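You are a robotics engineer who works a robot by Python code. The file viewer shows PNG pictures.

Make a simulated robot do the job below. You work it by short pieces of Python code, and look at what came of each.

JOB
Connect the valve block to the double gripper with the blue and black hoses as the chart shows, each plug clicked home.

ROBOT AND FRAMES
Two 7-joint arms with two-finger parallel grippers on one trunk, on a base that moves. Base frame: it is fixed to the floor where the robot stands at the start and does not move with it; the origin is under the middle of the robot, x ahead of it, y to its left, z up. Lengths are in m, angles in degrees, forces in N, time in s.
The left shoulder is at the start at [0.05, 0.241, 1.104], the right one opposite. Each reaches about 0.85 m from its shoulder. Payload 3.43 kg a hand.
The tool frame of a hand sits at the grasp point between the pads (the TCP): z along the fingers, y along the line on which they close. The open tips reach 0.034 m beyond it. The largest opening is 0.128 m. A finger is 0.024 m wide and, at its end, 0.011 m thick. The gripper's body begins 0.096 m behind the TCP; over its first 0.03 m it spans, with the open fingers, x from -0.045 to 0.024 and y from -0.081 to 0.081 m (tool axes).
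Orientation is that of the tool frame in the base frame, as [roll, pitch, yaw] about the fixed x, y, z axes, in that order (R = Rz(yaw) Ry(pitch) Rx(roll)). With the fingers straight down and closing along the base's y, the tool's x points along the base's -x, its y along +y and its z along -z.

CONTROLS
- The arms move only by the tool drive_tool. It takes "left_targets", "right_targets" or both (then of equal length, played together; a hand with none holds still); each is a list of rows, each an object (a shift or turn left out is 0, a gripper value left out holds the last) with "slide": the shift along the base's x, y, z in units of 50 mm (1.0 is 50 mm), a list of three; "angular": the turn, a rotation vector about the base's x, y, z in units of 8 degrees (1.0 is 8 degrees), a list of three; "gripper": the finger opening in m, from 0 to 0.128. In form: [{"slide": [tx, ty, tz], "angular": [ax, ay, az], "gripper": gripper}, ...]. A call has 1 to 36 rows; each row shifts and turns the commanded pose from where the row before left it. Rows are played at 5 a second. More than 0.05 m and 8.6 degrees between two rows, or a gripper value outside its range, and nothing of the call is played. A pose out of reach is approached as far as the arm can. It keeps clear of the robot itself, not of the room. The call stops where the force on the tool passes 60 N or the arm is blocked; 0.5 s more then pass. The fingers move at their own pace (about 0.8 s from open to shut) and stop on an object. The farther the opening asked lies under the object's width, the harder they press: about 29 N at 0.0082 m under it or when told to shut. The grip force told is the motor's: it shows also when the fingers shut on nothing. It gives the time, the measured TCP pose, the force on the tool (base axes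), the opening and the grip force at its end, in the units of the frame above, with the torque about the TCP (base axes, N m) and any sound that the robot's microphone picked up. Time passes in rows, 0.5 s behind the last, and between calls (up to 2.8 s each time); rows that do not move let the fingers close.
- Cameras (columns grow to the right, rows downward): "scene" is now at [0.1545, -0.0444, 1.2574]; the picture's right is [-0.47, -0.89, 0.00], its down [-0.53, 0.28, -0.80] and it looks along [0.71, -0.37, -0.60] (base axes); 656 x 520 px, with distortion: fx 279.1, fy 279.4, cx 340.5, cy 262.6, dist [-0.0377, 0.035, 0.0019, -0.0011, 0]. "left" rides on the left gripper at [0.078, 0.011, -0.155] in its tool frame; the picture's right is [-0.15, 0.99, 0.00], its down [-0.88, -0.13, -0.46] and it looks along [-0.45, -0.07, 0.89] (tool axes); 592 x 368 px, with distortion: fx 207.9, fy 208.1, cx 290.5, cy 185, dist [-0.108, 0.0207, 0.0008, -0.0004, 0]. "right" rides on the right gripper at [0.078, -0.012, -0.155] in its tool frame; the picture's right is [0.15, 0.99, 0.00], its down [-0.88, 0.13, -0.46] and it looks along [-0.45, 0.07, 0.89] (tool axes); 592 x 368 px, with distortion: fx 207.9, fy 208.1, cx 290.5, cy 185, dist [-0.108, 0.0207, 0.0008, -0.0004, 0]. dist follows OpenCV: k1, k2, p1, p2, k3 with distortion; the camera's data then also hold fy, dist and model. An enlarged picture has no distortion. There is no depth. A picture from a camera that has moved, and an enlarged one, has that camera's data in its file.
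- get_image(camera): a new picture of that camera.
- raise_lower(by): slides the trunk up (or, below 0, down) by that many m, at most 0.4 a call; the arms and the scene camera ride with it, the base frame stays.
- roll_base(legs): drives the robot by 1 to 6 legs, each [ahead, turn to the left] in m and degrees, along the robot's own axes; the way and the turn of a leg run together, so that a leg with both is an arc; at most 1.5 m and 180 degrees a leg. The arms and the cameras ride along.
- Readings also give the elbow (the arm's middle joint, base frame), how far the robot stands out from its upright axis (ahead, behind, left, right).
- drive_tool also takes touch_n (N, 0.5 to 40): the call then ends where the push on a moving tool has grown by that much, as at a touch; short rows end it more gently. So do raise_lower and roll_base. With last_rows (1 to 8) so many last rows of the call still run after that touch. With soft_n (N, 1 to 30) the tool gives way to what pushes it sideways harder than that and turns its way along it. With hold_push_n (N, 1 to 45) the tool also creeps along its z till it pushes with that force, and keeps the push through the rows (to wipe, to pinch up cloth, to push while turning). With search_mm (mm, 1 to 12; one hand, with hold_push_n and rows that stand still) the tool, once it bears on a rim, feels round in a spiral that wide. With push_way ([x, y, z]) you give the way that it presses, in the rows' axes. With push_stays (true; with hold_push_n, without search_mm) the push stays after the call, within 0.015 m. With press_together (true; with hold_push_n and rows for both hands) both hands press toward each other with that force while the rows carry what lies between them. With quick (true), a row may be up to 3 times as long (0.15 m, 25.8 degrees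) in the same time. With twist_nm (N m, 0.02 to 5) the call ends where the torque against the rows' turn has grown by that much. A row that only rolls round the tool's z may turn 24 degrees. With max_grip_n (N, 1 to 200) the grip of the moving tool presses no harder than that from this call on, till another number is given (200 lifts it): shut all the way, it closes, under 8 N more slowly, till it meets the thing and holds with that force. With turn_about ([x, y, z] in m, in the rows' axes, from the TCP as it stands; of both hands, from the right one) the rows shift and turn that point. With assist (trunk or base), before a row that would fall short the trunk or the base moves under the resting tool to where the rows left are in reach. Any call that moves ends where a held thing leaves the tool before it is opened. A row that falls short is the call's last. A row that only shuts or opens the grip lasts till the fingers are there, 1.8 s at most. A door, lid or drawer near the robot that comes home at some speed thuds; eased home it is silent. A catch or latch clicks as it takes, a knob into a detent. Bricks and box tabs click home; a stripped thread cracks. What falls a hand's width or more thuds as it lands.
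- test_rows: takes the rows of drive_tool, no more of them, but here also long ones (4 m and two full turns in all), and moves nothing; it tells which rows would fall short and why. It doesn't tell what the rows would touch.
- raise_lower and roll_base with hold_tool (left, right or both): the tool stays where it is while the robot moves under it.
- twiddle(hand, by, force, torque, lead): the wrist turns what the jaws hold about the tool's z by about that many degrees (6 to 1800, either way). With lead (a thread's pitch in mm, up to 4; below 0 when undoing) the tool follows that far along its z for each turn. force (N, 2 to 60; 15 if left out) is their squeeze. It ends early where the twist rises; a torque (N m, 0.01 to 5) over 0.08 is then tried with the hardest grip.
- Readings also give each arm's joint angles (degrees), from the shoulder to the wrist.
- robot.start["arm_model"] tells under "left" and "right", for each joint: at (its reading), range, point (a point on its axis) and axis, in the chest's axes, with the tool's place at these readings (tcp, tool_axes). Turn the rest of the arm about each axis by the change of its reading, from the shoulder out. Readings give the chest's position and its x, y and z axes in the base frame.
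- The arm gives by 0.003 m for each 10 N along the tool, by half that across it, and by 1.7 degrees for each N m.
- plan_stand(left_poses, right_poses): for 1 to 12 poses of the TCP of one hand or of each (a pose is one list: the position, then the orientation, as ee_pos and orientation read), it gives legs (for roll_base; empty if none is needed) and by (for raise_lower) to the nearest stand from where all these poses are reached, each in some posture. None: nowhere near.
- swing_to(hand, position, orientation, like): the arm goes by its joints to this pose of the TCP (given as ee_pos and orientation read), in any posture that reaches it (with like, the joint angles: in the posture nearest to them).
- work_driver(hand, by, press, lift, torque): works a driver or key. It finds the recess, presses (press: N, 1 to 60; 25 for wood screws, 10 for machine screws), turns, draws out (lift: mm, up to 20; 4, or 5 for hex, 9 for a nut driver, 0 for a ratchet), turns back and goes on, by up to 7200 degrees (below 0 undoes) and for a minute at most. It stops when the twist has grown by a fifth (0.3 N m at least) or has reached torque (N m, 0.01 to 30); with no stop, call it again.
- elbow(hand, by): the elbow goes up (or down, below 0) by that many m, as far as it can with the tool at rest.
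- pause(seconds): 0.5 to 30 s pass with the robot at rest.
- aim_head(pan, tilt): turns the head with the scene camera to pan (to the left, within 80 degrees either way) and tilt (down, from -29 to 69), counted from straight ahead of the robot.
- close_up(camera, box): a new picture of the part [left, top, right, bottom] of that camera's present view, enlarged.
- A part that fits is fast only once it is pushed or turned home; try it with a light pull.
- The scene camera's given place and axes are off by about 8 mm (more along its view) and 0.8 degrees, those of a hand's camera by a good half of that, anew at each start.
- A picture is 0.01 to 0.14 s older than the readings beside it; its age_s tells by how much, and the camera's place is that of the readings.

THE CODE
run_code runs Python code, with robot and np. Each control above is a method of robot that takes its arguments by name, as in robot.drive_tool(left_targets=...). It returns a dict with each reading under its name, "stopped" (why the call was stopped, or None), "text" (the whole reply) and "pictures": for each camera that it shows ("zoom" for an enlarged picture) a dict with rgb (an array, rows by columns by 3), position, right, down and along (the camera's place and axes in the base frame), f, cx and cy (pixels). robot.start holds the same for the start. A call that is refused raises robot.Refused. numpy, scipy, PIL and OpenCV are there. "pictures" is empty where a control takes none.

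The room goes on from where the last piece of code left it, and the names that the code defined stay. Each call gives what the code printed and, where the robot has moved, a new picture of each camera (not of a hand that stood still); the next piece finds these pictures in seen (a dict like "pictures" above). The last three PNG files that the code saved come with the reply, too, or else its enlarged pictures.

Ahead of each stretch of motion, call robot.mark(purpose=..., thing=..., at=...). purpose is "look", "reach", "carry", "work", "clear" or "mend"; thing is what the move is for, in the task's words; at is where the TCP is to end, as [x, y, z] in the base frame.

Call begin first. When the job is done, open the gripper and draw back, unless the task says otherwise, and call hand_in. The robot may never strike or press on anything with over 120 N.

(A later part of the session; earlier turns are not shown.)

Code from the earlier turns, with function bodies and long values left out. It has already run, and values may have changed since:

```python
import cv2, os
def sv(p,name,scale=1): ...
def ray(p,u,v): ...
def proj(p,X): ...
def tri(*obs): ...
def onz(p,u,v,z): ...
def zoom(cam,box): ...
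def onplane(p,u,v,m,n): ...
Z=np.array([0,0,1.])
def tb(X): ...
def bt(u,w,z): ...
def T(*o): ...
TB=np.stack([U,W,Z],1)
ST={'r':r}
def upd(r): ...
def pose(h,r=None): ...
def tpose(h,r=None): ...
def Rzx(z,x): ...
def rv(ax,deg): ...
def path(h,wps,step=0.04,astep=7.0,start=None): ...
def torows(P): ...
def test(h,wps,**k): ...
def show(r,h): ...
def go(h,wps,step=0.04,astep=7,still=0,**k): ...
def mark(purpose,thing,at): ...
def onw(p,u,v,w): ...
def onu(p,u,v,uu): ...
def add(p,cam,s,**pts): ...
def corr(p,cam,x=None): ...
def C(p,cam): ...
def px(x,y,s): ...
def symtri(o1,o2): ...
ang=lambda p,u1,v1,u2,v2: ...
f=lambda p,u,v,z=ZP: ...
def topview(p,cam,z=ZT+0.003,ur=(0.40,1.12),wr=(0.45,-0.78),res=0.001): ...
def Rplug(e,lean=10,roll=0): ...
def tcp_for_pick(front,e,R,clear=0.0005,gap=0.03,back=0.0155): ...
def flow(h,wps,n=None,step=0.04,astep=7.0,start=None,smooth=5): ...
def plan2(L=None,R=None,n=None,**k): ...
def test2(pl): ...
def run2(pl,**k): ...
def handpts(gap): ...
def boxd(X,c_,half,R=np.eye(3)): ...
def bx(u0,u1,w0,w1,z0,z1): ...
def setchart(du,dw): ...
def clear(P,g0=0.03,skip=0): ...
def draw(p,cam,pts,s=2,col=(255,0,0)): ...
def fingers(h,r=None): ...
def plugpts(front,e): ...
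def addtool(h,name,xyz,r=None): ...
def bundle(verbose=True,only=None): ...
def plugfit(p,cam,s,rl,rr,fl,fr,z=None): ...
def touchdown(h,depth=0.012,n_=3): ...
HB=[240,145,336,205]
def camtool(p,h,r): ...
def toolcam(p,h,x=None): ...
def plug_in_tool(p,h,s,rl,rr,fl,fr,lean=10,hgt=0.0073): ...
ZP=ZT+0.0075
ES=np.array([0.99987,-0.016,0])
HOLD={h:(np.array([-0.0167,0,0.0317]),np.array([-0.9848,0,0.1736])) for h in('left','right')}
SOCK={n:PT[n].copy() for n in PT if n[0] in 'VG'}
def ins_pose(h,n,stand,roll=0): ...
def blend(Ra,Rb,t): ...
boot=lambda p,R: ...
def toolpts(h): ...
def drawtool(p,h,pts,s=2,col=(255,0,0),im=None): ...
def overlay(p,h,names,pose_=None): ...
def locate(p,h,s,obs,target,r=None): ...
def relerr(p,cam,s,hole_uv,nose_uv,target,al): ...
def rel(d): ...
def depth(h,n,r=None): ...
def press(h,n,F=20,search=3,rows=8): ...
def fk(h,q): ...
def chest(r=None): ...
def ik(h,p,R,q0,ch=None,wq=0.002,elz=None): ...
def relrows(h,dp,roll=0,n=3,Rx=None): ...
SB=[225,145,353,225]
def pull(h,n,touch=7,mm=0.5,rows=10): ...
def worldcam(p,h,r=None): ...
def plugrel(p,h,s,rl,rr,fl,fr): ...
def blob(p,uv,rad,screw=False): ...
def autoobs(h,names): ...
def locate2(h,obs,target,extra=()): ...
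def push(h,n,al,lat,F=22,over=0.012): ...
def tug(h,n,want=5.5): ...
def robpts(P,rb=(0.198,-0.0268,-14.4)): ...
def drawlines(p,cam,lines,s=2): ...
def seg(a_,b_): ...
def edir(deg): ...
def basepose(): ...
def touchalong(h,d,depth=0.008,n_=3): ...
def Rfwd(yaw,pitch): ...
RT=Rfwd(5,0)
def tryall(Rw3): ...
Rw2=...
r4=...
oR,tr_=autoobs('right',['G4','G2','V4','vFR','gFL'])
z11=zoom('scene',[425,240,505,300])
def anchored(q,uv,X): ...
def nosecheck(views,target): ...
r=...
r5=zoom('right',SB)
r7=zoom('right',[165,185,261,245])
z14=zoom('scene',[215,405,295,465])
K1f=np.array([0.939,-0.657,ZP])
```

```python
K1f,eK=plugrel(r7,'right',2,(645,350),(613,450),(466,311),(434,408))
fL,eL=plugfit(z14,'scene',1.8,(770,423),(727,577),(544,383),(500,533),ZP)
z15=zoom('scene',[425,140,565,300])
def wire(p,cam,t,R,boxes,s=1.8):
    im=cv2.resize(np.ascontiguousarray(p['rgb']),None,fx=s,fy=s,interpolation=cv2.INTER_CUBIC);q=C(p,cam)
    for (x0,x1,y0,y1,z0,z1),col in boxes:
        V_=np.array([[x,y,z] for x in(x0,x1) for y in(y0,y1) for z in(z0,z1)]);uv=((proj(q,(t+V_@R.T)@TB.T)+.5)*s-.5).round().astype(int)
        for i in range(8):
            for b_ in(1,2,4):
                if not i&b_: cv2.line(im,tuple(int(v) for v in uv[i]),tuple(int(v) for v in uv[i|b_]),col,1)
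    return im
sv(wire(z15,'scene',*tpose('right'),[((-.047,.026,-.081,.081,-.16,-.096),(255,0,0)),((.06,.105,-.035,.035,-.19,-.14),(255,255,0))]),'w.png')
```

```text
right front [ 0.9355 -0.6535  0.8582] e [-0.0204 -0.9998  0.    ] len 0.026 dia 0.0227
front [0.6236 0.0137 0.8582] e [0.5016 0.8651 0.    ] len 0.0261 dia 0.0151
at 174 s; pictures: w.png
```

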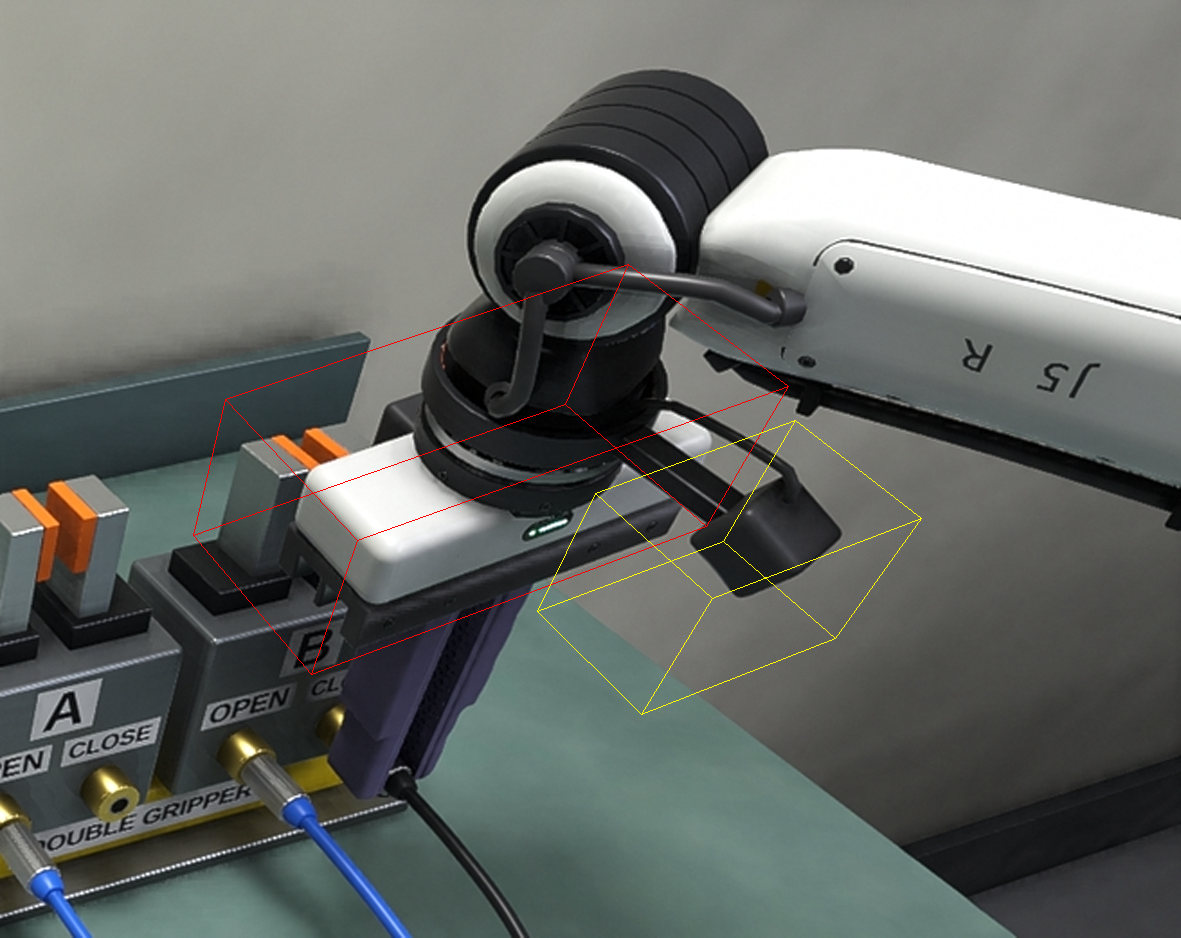

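```python
def handpts(gap):
    P=[]
    for sg in (-1,1):
        for z_ in np.linspace(-0.096,0.034,14):
            tk=0.011 if z_>0.0 else 0.02
            for x_ in (-0.012,0,0.012):
                for y_ in (gap/2,gap/2+tk): P.append((x_,sg*y_,z_))
    for z_ in (-0.096,-0.115,-0.135):
        for x_ in (-0.03,0,0.026):
            for y_ in np.linspace(-0.081,0.081,9): P.append((x_,y_,z_))
        for y_ in(-0.03,0,0.03): P.append((-0.047,y_,z_))
    for z_ in (-0.147,-0.183):
        for x_ in (0.066,0.103):
            for y_ in (-0.03,0,0.03): P.append((x_,y_,z_))
    for z_,rr_ in ((-0.16,0.042),(-0.2,0.05),(-0.236,0.058),(-0.275,0.045)):
        for an in np.arange(12)*np.pi/6: P.append((rr_*np.cos(an),rr_*np.sin(an),z_))
    return np.array(P)
K1f=np.array([0.937,-0.655,ZP]);eK=np.array([0.0,-1,0])
RK=Rplug(eK,10,9.5);gK=tcp_for_pick(K1f,eK,RK,clear=0,gap=0.023)
RL=Rplug(eL);gL=tcp_for_pick(fL,eL,RL,clear=0)
tl,Rl_=tpose('left');tr,Rr_=tpose('right');print(tl,gL,gK)
Rw=[(tr-0.055*Rr_[:,2]-0.01*ES,Rr_,0.028),((0.78,-0.60,1.05),blend(Rr_,RK,0.4),0.025),((0.905,-0.64,1.02),RK,0.023),(gK-0.03*RK[:,2],RK,0.023)]
Lw=[((0.55,0.03,1.08),blend(Rl_,RL,0.7),0.028),(gL-0.07*RL[:,2],RL,0.028),(gL-0.035*RL[:,2],RL,0.028)]
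pl=plan2(Lw,Rw,step=0.035);test2(pl);clear(flow('left',Lw+[(gL,RL)],n=50));clear(flow('right',Rw+[(gK,RK)],n=50))
print(ik('left',gL,RL,ST['r']['left_joint angles'],elz=1.25))
```

```text
[0.5043 0.2195 1.1684] [ 0.6128 -0.0048  0.8863] [ 0.9318 -0.6336  0.8895]
19 rows: every row is in reach
{'table': (-0.0, 50), 'chart': (0.0548, 50)}
{'grip': (0.0177, 0), 'jaws': (0.0159, 47), 'table': (-0.0, 50)}
(array([  97.,  -10., -115.,   96.,  -92.,   72.,  -35.]), 0.0, array([0.538, 0.225, 1.25 ]))
at 174 s; pictures: scene
```

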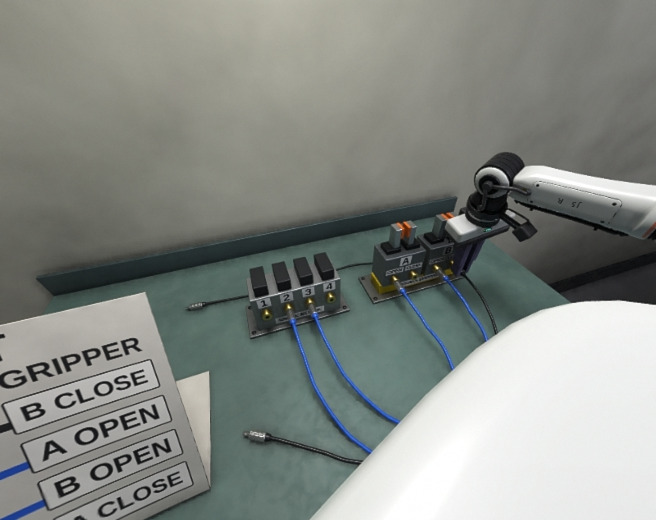

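```python
HOLD0=(np.array([-0.0167,0,0.0317]),np.array([-0.9848,0,0.1736]));HOLD['left']=HOLD0;HR=HOLD['right'];HOLD['right']=HOLD0
for roll in(0,-10,-15):
    for elz in(1.2,1.28): print('L V1',roll,elz,ik('left',*ins_pose('left','V1',-0.025,roll),[90,-10,-100,50,-85,60,-130],elz=elz))
for n in('V1','V4','G2'): print('R',n,ik('right',*ins_pose('right',n,-0.025,0),[90,40,-100,100,-95,72,-120],elz=1.22))
print('R tail',ik('right',gL,RL,[90,30,-100,130,-95,72,-150],elz=1.22))
rows=torows(path('left',Lw+[(gL,RL),(gL+[0.03,-0.02,0.05],RL),ins_pose('left','V1',0.02,-10),ins_pose('left','V1',-0.025,-10)],step=0.06,astep=14));print(len(rows),robot.test_rows(left_targets=rows)['text'])
Rw_=[(tr-0.055*Rr_[:,2]-0.01*ES,Rr_),((0.70,-0.3,1.0),blend(Rr_,RL,0.1)),(gL-0.07*RL[:,2],RL),(gL,RL),(gL+[0.03,-0.02,0.05],RL),ins_pose('right','V1',0.02,0),ins_pose('right','V1',-0.025,0)]
rows=torows(path('right',Rw_,step=0.06,astep=14));print(len(rows),robot.test_rows(right_targets=rows)['text'])
HOLD['right']=HR
```

```text
L V1 0 1.2 (array([  86.,  -23.,  -95.,   45.,  -98.,   78., -132.]), 0.0, array([0.539, 0.152, 1.2  ]))
L V1 0 1.28 (array([ 106.,  -32., -138.,   45.,  -43.,   58., -140.]), 0.0, array([0.527, 0.108, 1.279]))
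L V1 -10 1.2 (array([  86.,  -15.,  -96.,   53.,  -91.,   70., -132.]), 0.0, array([0.541, 0.198, 1.2  ]))
L V1 -10 1.28 (array([ 104.,  -22., -129.,   53.,  -48.,   52., -140.]), 0.0, array([0.536, 0.162, 1.279]))
L V1 -15 1.2 (array([  86.,  -11.,  -97.,   56.,  -87.,   65., -134.]), 0.0, array([0.539, 0.217, 1.2  ]))
L V1 -15 1.28 (array([ 104.,  -18., -128.,   56.,  -46.,   48., -143.]), 0.0, array([0.537, 0.181, 1.279]))
R V1 (array([  90.,   40.,  -99.,  102., -102.,   80.,  -94.]), 0.0, array([ 0.703, -0.346,  1.22 ]))
R V4 (array([  90.,   65., -100.,  115., -104.,   78., -106.]), 0.0, array([ 0.641, -0.466,  1.22 ]))
R G2 (array([  90.,   96.,  -99.,  112., -100.,   73., -141.]), 0.0, array([ 0.501, -0.56 ,  1.22 ]))
R tail (array([  91.,   30., -113.,  126., -113.,   66., -118.]), 0.0, array([ 0.712, -0.297,  1.22 ]))
17 every row is in reach
21 every row is in reach
at 174 s; pictures: scene
```

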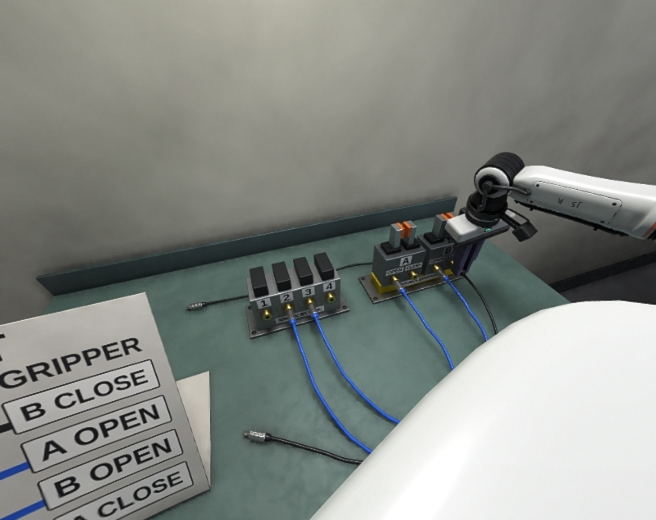

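```python
Rw=[(tr-0.055*Rr_[:,2]-0.01*ES,Rr_,0.028),((0.70,-0.28,1.02),blend(Rr_,RL,0.35),0.028),(gL-0.085*RL[:,2],RL,0.028),(gL-0.035*RL[:,2],RL,0.028)]
clear(flow('right',Rw,n=50))
mark('clear','black hose',Rw[0][0])
r=upd(robot.drive_tool(right_targets=[dict(rel(0.002*ES),gripper=0.028),{'gripper':0.028}]))
pl=plan2(None,Rw);t=test2(pl)
mark('reach','black hose',gL)
if 'every row' in t['text']: r=run2(pl)
PB=[240,135,336,195];r1=zoom('right',PB);sv(draw(r1,'right',plugpts(fL,eL)),'r1.png')
```

```text
{'grip': (0.0177, 0), 'jaws': (0.0193, 0), 'table': (0.0345, 50), 'chart': (0.0582, 50)}
17 rows: every row is in reach
right tcp [ 0.6095 -0.0117  0.921 ] z [ 0.085  0.145 -0.986] x [-0.497 -0.851 -0.168] F [-1.3  0.6  0.2] M [-0.    0.02  0.05] gap 0.0274 grip 0.1 q [96.7, 31.3, -111.9, 128.9, -106.3, 67.2, -118.2] elbow [ 0.709 -0.306  1.25 ] stopped None
   > right joints allow a turn about the tool's z of: [310.0, -60.0]
   > stops so far: 1
at 179 s; pictures: scene, right, r1.png
```

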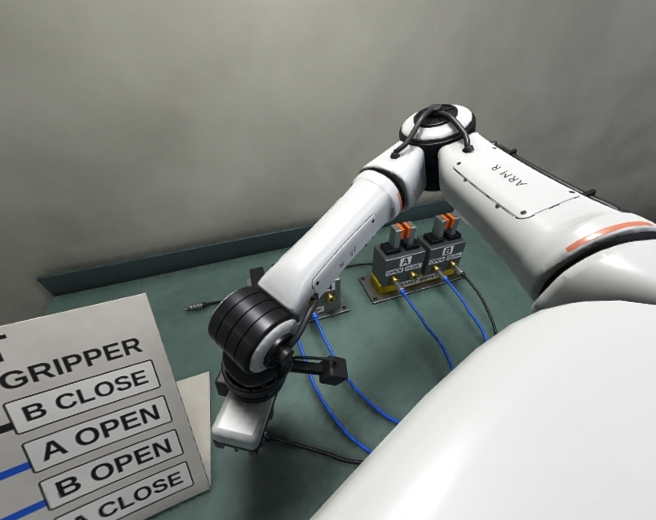

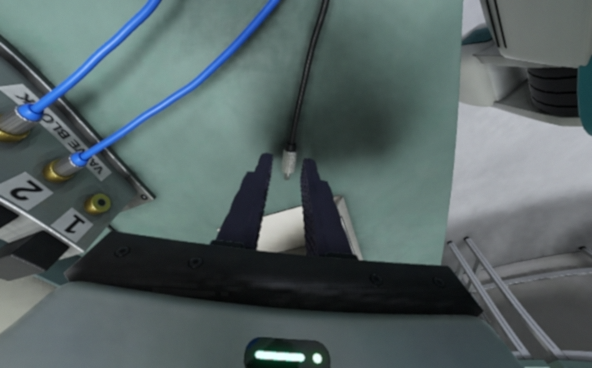

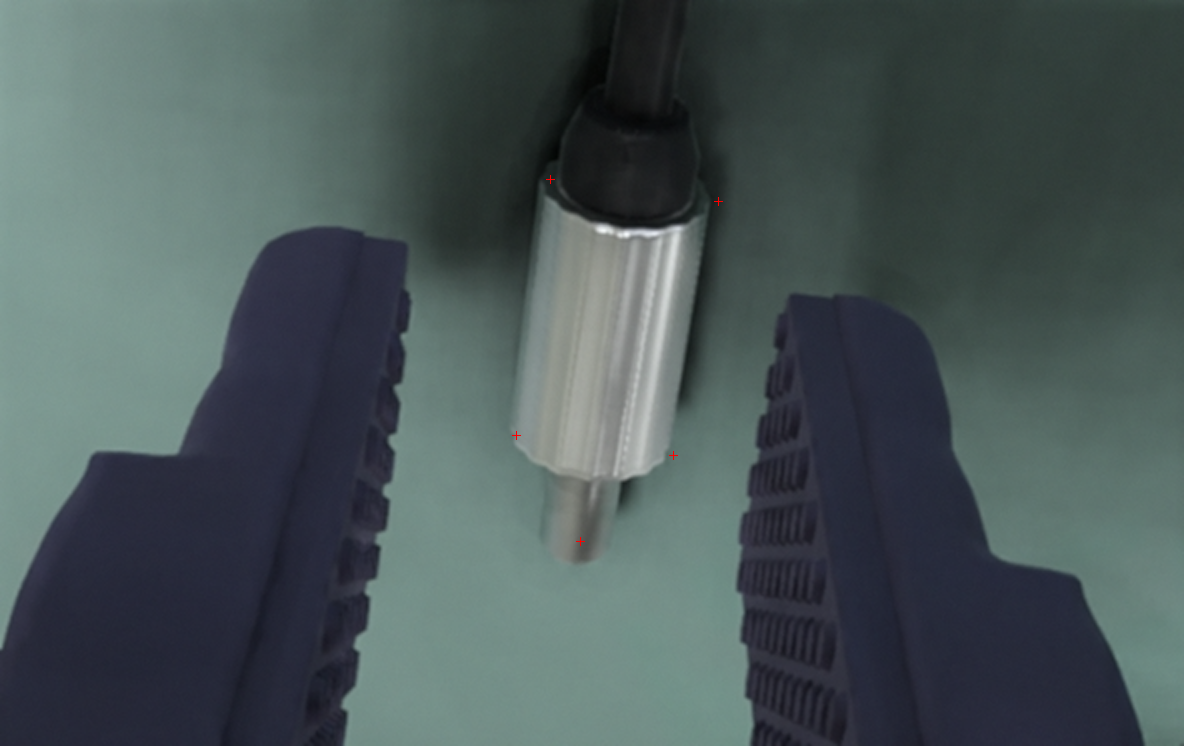

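```python
fL,eL=plugrel(r1,'right',2,(540,180),(711,206),(511,430),(671,452))
RL=Rplug(eL);gL=tcp_for_pick(fL,eL,RL,clear=0)
r=run2(plan2(None,[(gL+[0,0,0.003],RL)],step=0.014))
r=touchalong('right',-Z,0.009)
r=upd(robot.drive_tool(right_targets=[{'gripper':0.0}]));show(r,'right')
HOLD['right']=HOLD0
r3=zoom('right',HB);sv(drawtool(r3,'right',toolpts('right')),'r3.png')
if 0.012<r['right_finger_gap']<0.0155:
    pG,QG=ins_pose('right','V1',0.007,4)
    Rw=[(gL+[0.005,-0.005,0.045],blend(RL,QG,0.1)),((0.70,-0.05,0.945),blend(RL,QG,0.85)),(pG-0.02*ES,QG),(pG,QG)]
    pl=plan2(None,Rw,step=0.025,astep=6);t=test2(pl);clear(flow('right',Rw,n=30),0.015,2)
    mark('carry','black hose',pG)
    if 'every row' in t['text']:
        r=run2(pl);r4=zoom('right',SB);sv(overlay(r4,'right',['V1','V2']),'r1.png')
```

```text
right front [0.6209 0.0134 0.8582] e [0.492  0.8706 0.    ] len 0.0258 dia 0.0149
right tcp [ 0.6083 -0.004   0.8896] z [ 0.083  0.156 -0.984] x [-0.48  -0.859 -0.177] F [ 0.7 -0.7 -0.6] M [0.01 0.   0.05] gap 0.0274 grip 0.1 q [93.1, 29.1, -115.3, 126.2, -112.0, 64.3, -117.3] elbow [ 0.712 -0.296  1.231] stopped None
   > right joints allow a turn about the tool's z of: [320.0, -60.0]
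   > stops so far: 1
right tcp [ 0.6095 -0.0046  0.8855] z [ 0.086  0.155 -0.984] x [-0.48  -0.859 -0.177] F [-0.6 -0.9  0.9] M [-0.04 -0.02  0.02] gap 0.0274 grip 0.1 q [92.6, 29.1, -115.6, 125.9, -112.6, 64.0, -117.3] elbow [ 0.713 -0.293  1.231] stopped stopped in row 6 (right hand): the force on the tool changed by as much as was asked; the commanded pose now lies on the row's line, as far along as the tool got
   > right joints allow a turn about the tool's z of: [330.0, -70.0]
   > stops so far: 1
   > stopped in row 6 (right hand): the force on the tool changed by as much as was asked; the commanded pose now lies on the row's line, as far along as the tool got
lowest 0.8499
right tcp [ 0.6125 -0.0043  0.8855] z [ 0.086  0.155 -0.984] x [-0.48  -0.859 -0.177] F [ 0.2 -0.4 -0.8] M [-0.01 -0.01 -0.01] gap 0.0134 grip 29.9 q [92.7, 29.2, -115.6, 125.9, -112.5, 64.0, -117.5] elbow [ 0.712 -0.291  1.229] stopped None
   > right joints allow a turn about the tool's z of: [330.0, -70.0]
   > stops so far: 1
14 rows: every row is in reach
{'valve': (0.0367, 30), 'table': (0.0147, 2), 'chart': (0.0435, 20)}
right tcp [ 0.7643 -0.0563  0.9399] z [ 0.172  0.065 -0.983] x [-0.985  0.028 -0.17 ] F [ 0.5 -1.2 -0.1] M [ 0.01 -0.03 -0.03] gap 0.0134 grip 30.0 q [97.1, 42.1, -108.4, 110.9, -100.2, 71.7, -87.0] elbow [ 0.696 -0.363  1.246] stopped None
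   > right joints allow a turn about the tool's z of: [260.0, -80.0]
   > stops so far: 1
at 186 s; pictures: scene, right, r3.png, r1.png
```

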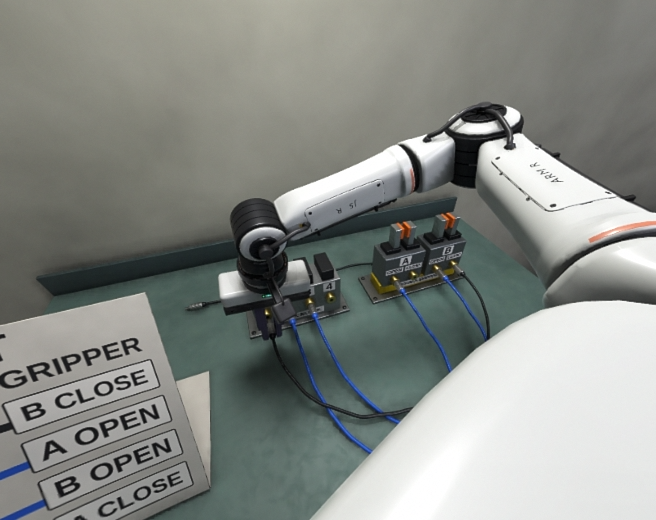

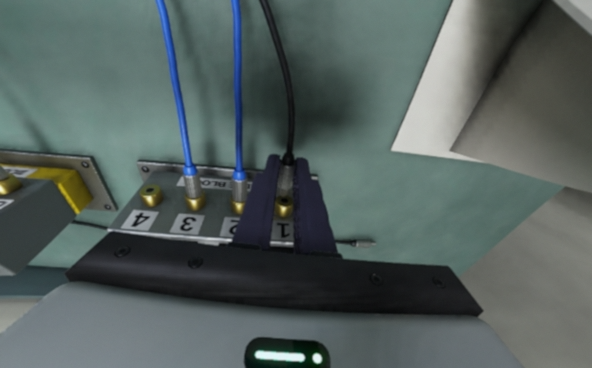

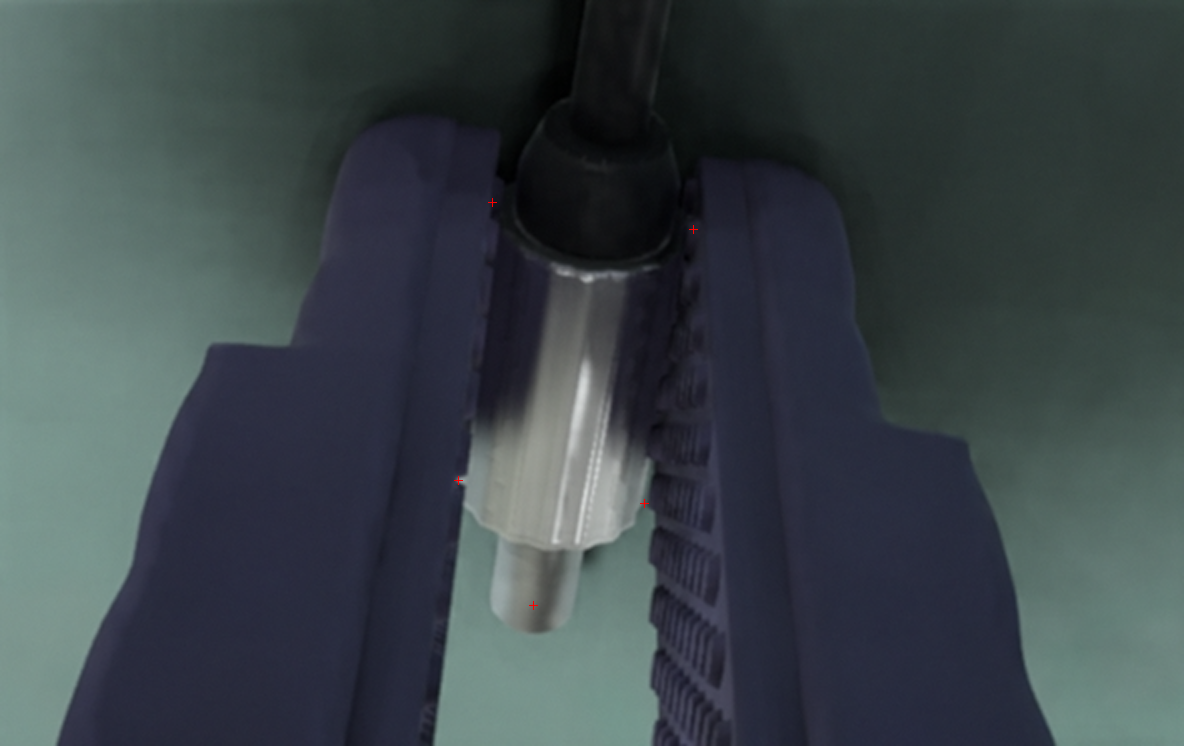

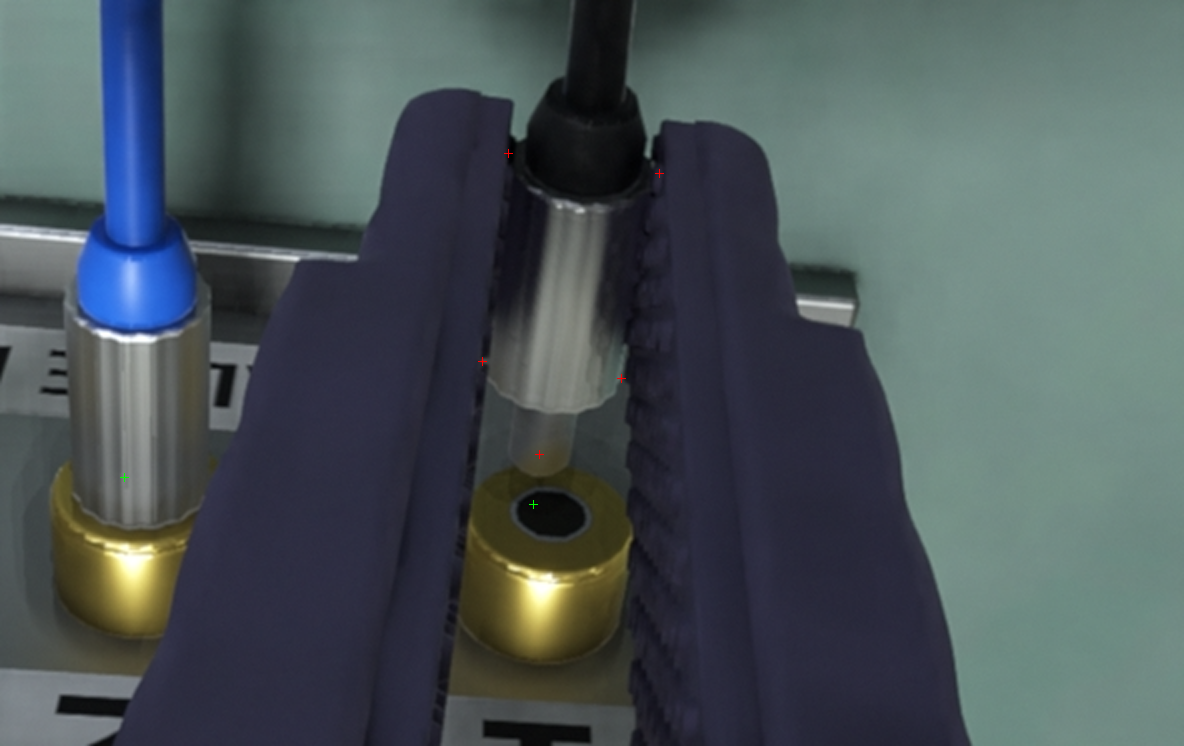

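```python
oR,tr_=autoobs('right',['V1','V4','vFR','gFL','gBL']);sv(tr_,'t2.png')
aR=locate2('right',oR,'V1')
z11=zoom('scene',[235,290,315,350]);sv(z11,'z11.png',1.8)
```

```text
right pose fix mm [-1.05 -2.18 -0.24] res [ 0.1 -0.2 -0.4 -0.2 -0.2  0.7  0.4  0.3  0.  -0.3] | along 9.0 lateral mm [ 0.04  2.43 -0.32] axis [ 0.9999 -0.0148 -0.0027]
at 186 s; pictures: t2.png, z11.png
```

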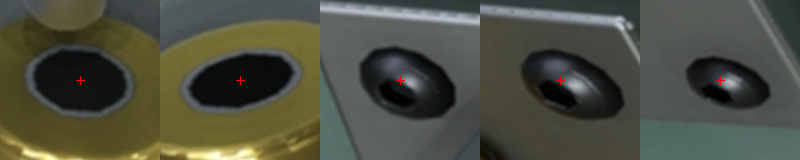

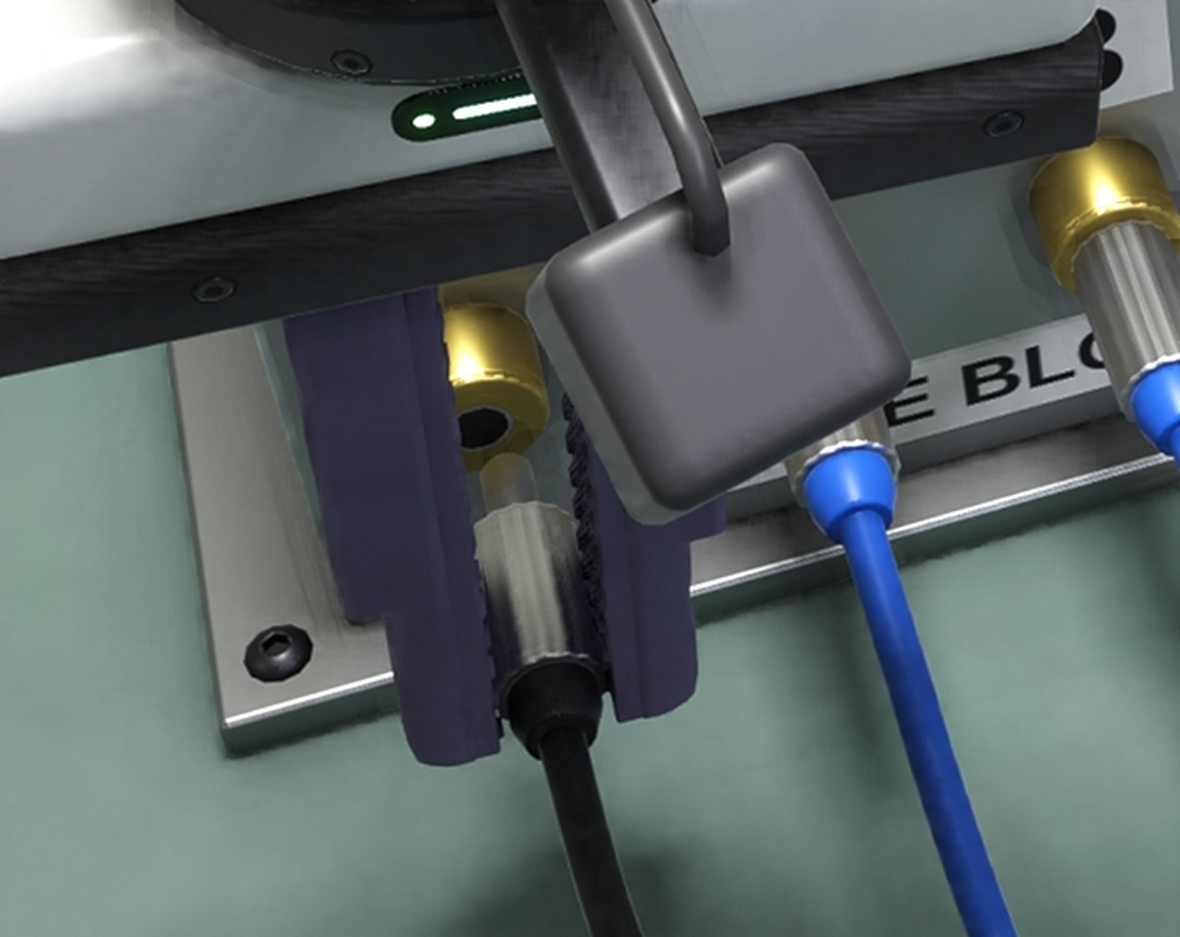

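```python
r=push('right','V1',0.0088,np.array([0,0.0023,-0.0002]))
if 'snap' in r['text'] or 'click' in r['text']: r=tug('right','V1')
r5=zoom('right',SB);sv(r5,'r1.png',1.5)
```

```text
right tcp [ 0.7857 -0.0541  0.9397] z [ 0.147  0.059 -0.987] x [-0.989  0.024 -0.146] F [-21.2   0.    5.2] M [-0.02  0.5   0.03] gap 0.0134 grip 28.7 q [96.3, 41.0, -107.6, 104.3, -97.0, 71.5, -93.2] elbow [ 0.698 -0.355  1.246] stopped None
   > right joints allow a turn about the tool's z of: [270.0, -80.0]
   > heard: snap
   > stops so far: 1
nose in by mm 12.7 lateral [ 0.   2.2 -0.5]
right tcp [ 0.7857 -0.0542  0.9391] z [ 0.175  0.062 -0.983] x [-0.984  0.033 -0.174] F [ 1.7 -0.6  0.1] M [0.   0.02 0.01] gap 0.0134 grip 29.4 q [96.6, 41.0, -108.6, 106.3, -99.6, 70.8, -90.2] elbow [ 0.698 -0.36   1.251] stopped None
   > right joints allow a turn about the tool's z of: [260.0, -80.0]
   > stops so far: 1
nose in by mm 13.4 lateral [ 0.   1.9 -0.1]
at 191 s; pictures: scene, right, r1.png
```

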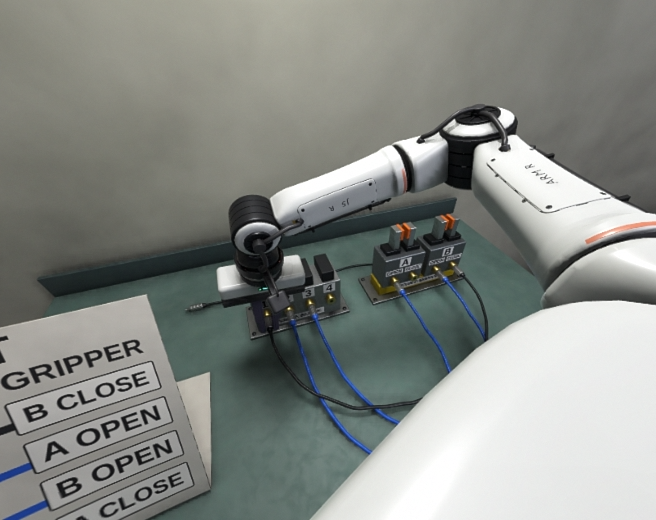

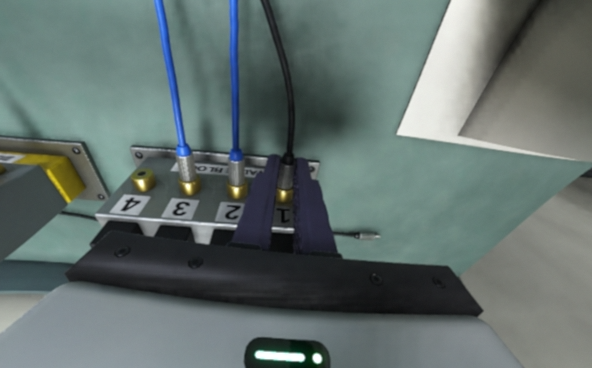

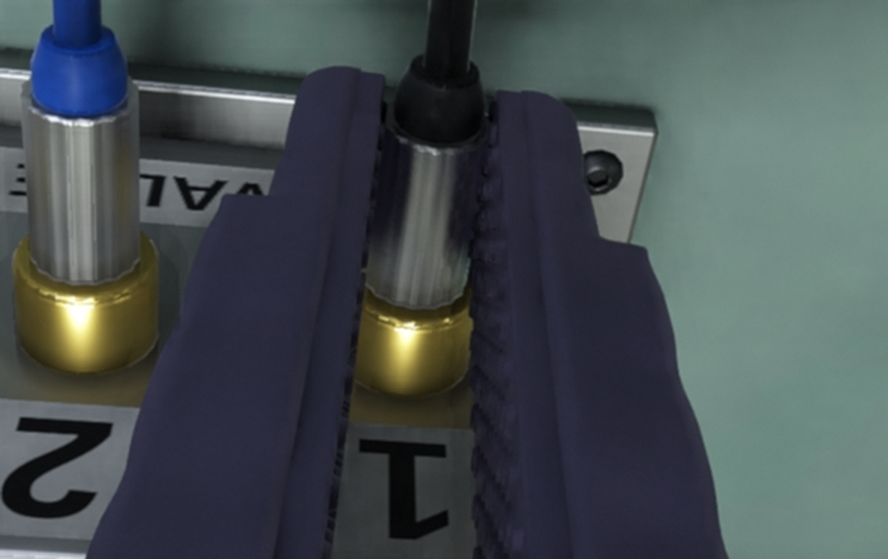

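```python
r=upd(robot.drive_tool(right_targets=[rel(-0.0013*ES)]*2+[rel([0,0,0])]));show(r,'right');d_=depth('right','V1')
F=(TB.T@np.array(r['right_contact_force']))@ES
tr,Rr_=tpose('right')
Rw=[(tr-0.055*Rr_[:,2]-0.01*ES,Rr_,0.028),((0.73,-0.30,1.06),blend(Rr_,RK,0.35),0.025),((0.77,-0.58,1.07),blend(Rr_,RK,0.8),0.025),((0.905,-0.645,1.02),RK,0.023),(gK-0.03*RK[:,2],RK,0.023)]
clear(flow('right',Rw+[(gK,RK)],n=70));t=test2(plan2(None,Rw))
if F>3.5 and d_>0.0115 and 'every row' in t['text']:
    mark('clear','black hose',Rw[0][0])
    r=upd(robot.drive_tool(right_targets=[dict(rel(0.002*ES),gripper=0.028),{'gripper':0.028}]))
    mark('reach','black hose',gK)
    r=run2(plan2(None,Rw))
    r1=zoom('right',PB);sv(draw(r1,'right',plugpts(K1f,eK)),'r1.png')
    z15=zoom('scene',[425,160,545,280]);sv(z15,'z15.png',1.6)
```

```text
right tcp [ 0.7856 -0.0542  0.939 ] z [ 0.181  0.06  -0.982] x [-0.983  0.033 -0.179] F [ 6.8 -0.3 -2.6] M [ 0.01 -0.11  0.03] gap 0.0134 grip 29.5 q [96.6, 41.1, -108.6, 106.7, -100.0, 70.8, -89.6] elbow [ 0.698 -0.36   1.251] stopped None
   > right joints allow a turn about the tool's z of: [260.0, -80.0]
   > stops so far: 1
nose in by mm 13.5 lateral [ 0.   1.8 -0.1]
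{'valve': (0.0161, 0), 'grip': (0.0197, 70), 'jaws': (0.0163, 67), 'table': (-0.0, 70), 'chart': (0.0593, 3)}
23 rows: every row is in reach
right tcp [ 0.9283 -0.6293  0.9188] z [ 0.159 -0.174 -0.972] x [ 0.024  0.985 -0.172] F [-0.1 -0.2  0.1] M [ 0.02 -0.01 -0.01] gap 0.0226 grip 0.1 q [87.6, 71.4, -109.8, 37.8, -80.8, 64.8, -101.6] elbow [ 0.616 -0.495  1.216] stopped None
   > right joints allow a turn about the tool's z of: [270.0, -70.0]
   > stops so far: 1
at 198 s; pictures: scene, right, r1.png, z15.png
```

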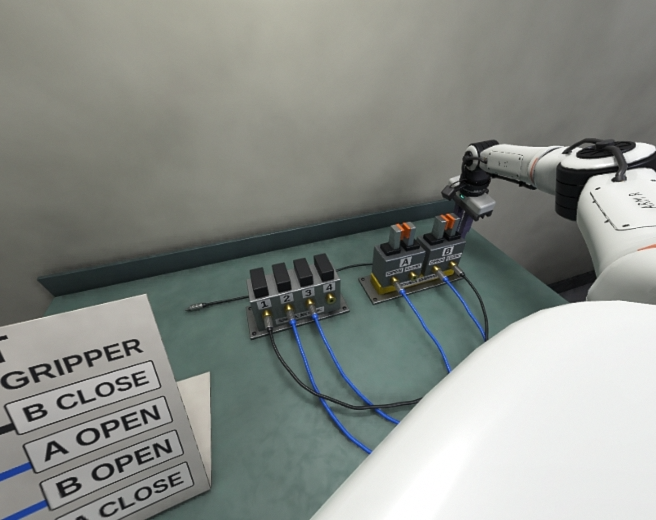

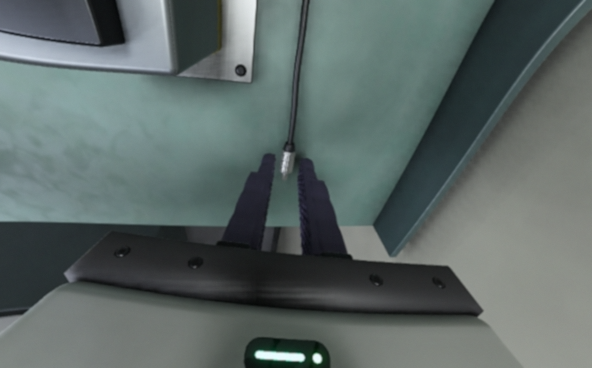

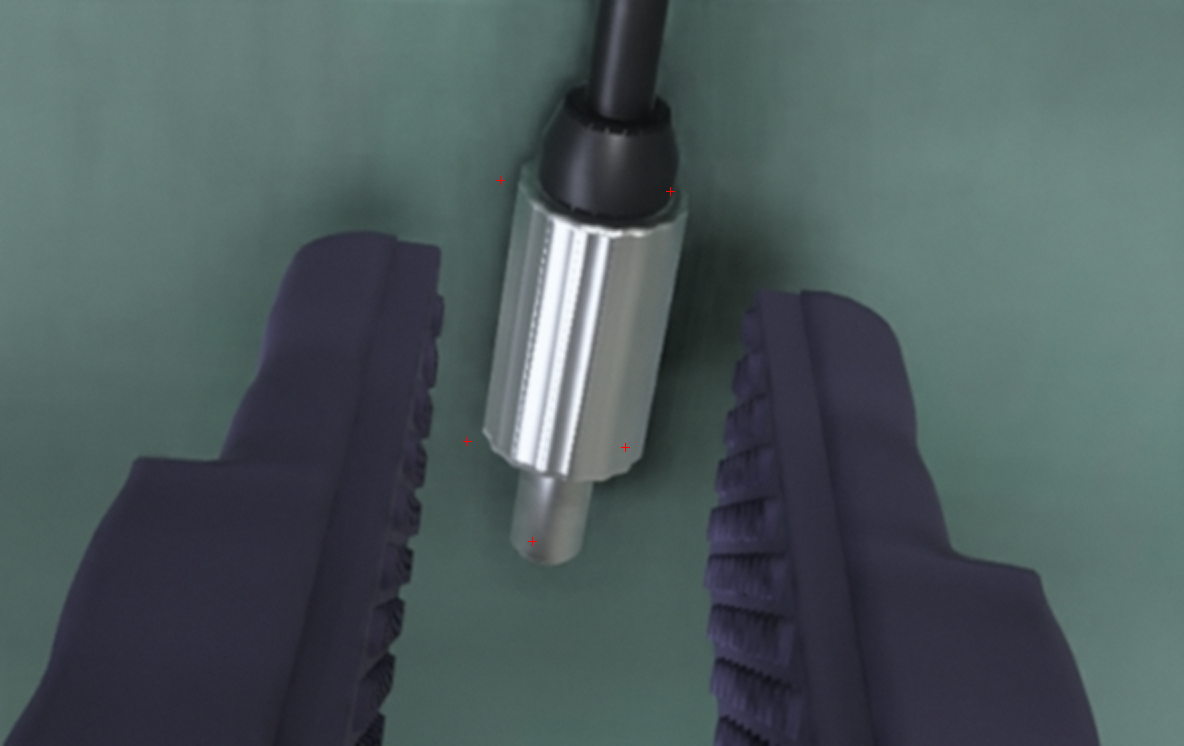

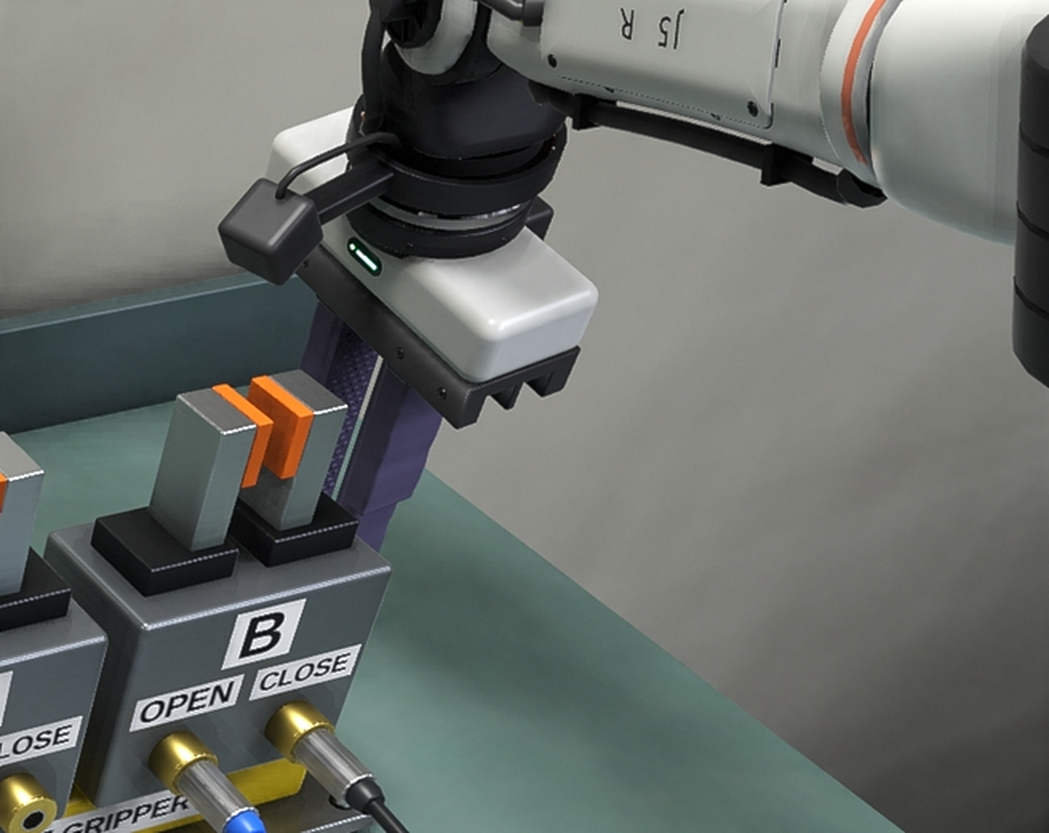

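```python
fK,eK2=plugrel(r1,'right',2,(519,178),(689,205),(483,431),(643,455))
RK=Rplug(eK2*0.5+eK*0.5,10,9.5);gK=tcp_for_pick(fK,eK2,RK,clear=0,gap=0.023,back=0.016);print(gK)
zp=RK[:,2]-eK*(RK[:,2]@eK);zp/=-zp[2]
r=run2(plan2(None,[(gK-0.003*zp,RK)],step=0.012))
r=touchalong('right',zp,0.009)
r=upd(robot.drive_tool(right_targets=[dict(rel(0.0007*zp),gripper=0.0),{'gripper':0.0}]));show(r,'right')
r3=zoom('right',HB)
HOLD['right']=(np.array([-0.0162,0.0001,0.0342]),HOLD0[1]);sv(drawtool(r3,'right',toolpts('right')),'r1.png')
Rw=[((0.925,-0.64,1.06),RK),((0.95,-0.50,1.30),blend(RK,RT,0.5)),((0.965,-0.29,1.56),RT),((0.96,-0.24,1.70),Rfwd(5,8))]
pl=plan2(None,Rw,step=0.029,astep=6);test2(pl);clear(flow('right',Rw,n=60),0.015,1)
```

```text
right front [ 0.9385 -0.6567  0.8582] e [-0.0076 -1.      0.    ] len 0.0262 dia 0.0151
[ 0.9334 -0.6348  0.8895]
right tcp [ 0.9313 -0.6336  0.8934] z [ 0.164 -0.179 -0.97 ] x [ 0.034  0.984 -0.175] F [-0.2 -0.7 -0.4] M [-0.03 -0.01  0.01] gap 0.0226 grip 0.0 q [81.3, 68.1, -108.5, 31.3, -75.9, 61.5, -104.6] elbow [ 0.623 -0.483  1.2  ] stopped None
   > right joints allow a turn about the tool's z of: [280.0, -60.0]
   > stops so far: 1
right tcp [ 0.9341 -0.635   0.8893] z [ 0.166 -0.175 -0.97 ] x [ 0.033  0.985 -0.172] F [-0.8 -0.4  0.1] M [-0.   -0.03  0.  ] gap 0.0226 grip 0.0 q [79.7, 66.7, -107.9, 28.7, -74.6, 61.3, -106.0] elbow [ 0.627 -0.475  1.194] stopped stopped in row 8 (right hand): the force on the tool changed by as much as was asked; the commanded pose now lies on the row's line, as far along as the tool got
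   > right joints allow a turn about the tool's z of: [280.0, -60.0]
   > stops so far: 1
   > stopped in row 8 (right hand): the force on the tool changed by as much as was asked; the commanded pose now lies on the row's line, as far along as the tool got
lowest 0.8505
right tcp [ 0.9325 -0.6336  0.8882] z [ 0.166 -0.177 -0.97 ] x [ 0.034  0.984 -0.174] F [-1.3 -1.1  2.6] M [-0.02  0.01  0.02] gap 0.0138 grip 29.1 q [79.8, 67.0, -108.0, 29.4, -74.8, 61.1, -105.5] elbow [ 0.627 -0.478  1.195] stopped None
   > right joints allow a turn about the tool's z of: [280.0, -60.0]
   > stops so far: 1
34 rows: every row is in reach
{'grip': (0.0246, 1), 'jaws': (0.0195, 1), 'table': (0.0059, 1)}
at 202 s; pictures: scene, right, r1.png
```

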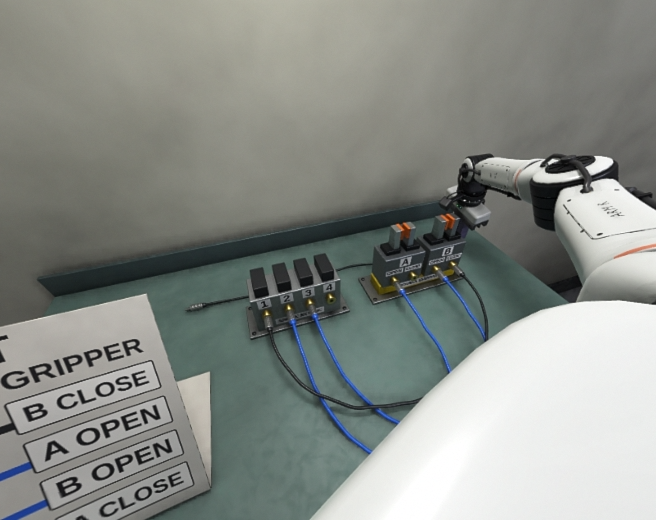

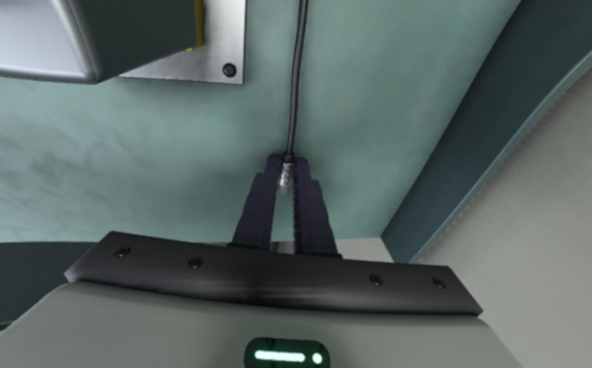

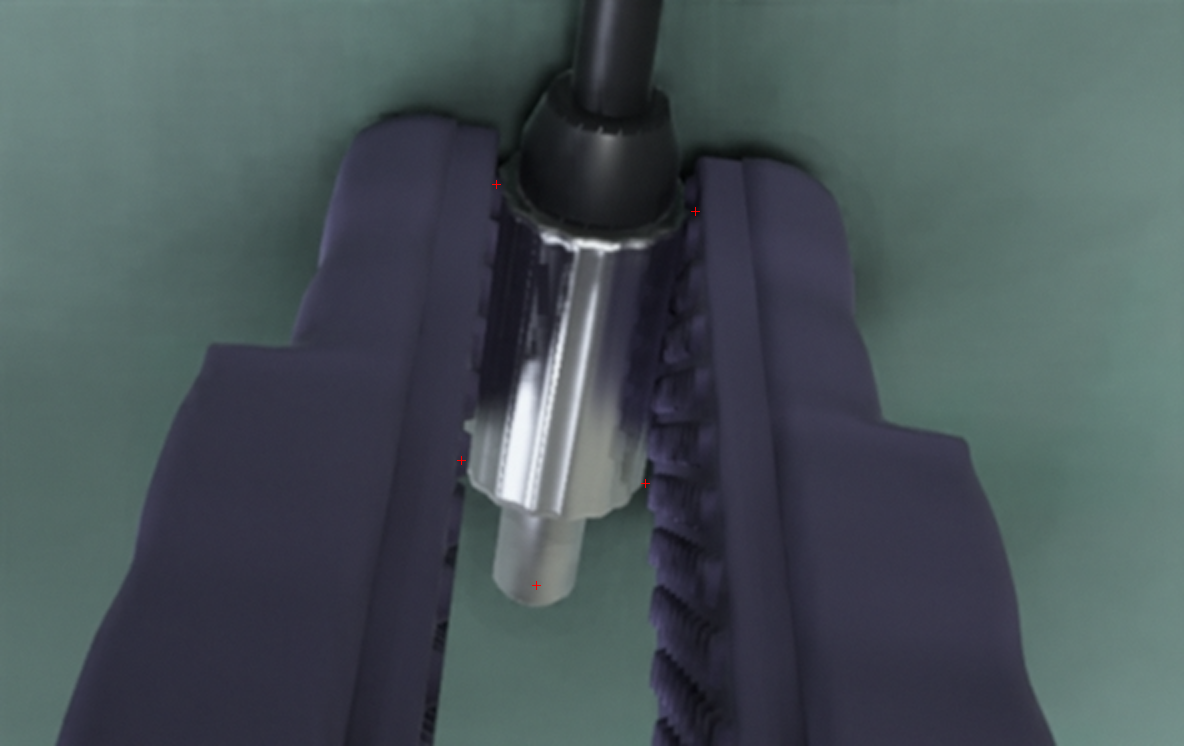

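```python
mark('carry','black hose',Rw2[-1][0])
r=run2(pl)
sv(robot.get_image(camera='scene')['pictures']['scene'],'s1.png')
if not r['stopped'] and r['right_finger_gap']>0.012:
    pl=plan2(None,Rw2,step=0.024,astep=6);t=test2(pl)
    if 'every row' in t['text']: r=run2(pl)
```

```text
right tcp [ 0.9615 -0.24    1.6999] z [0.987 0.079 0.137] x [ 0.137  0.01  -0.991] F [ 0.8 -0.7 -1.8] M [-0.02 -0.01 -0.01] gap 0.0138 grip 29.5 q [143.8, 40.9, -87.5, 60.0, -125.5, 58.7, -147.4] elbow [ 0.603 -0.393  1.429] stopped None
   > right joints allow a turn about the tool's z of: [340.0, -30.0]
   > stops so far: 1
23 rows: every row is in reach
right tcp [ 0.5852 -0.0324  1.6611] z [0.817 0.576 0.001] x [ 0.002  0.    -1.   ] F [ 0.4  0.7 -0.4] M [ 0.   -0.04 -0.01] gap 0.0138 grip 29.5 q [155.8, 29.1, -61.3, 94.2, -103.0, 94.5, -122.0] elbow [ 0.549 -0.358  1.485] stopped None
   > right joints allow a turn about the tool's z of: [10.0, -50.0]
   > stops so far: 1
at 215 s; pictures: scene, right, s1.png
```

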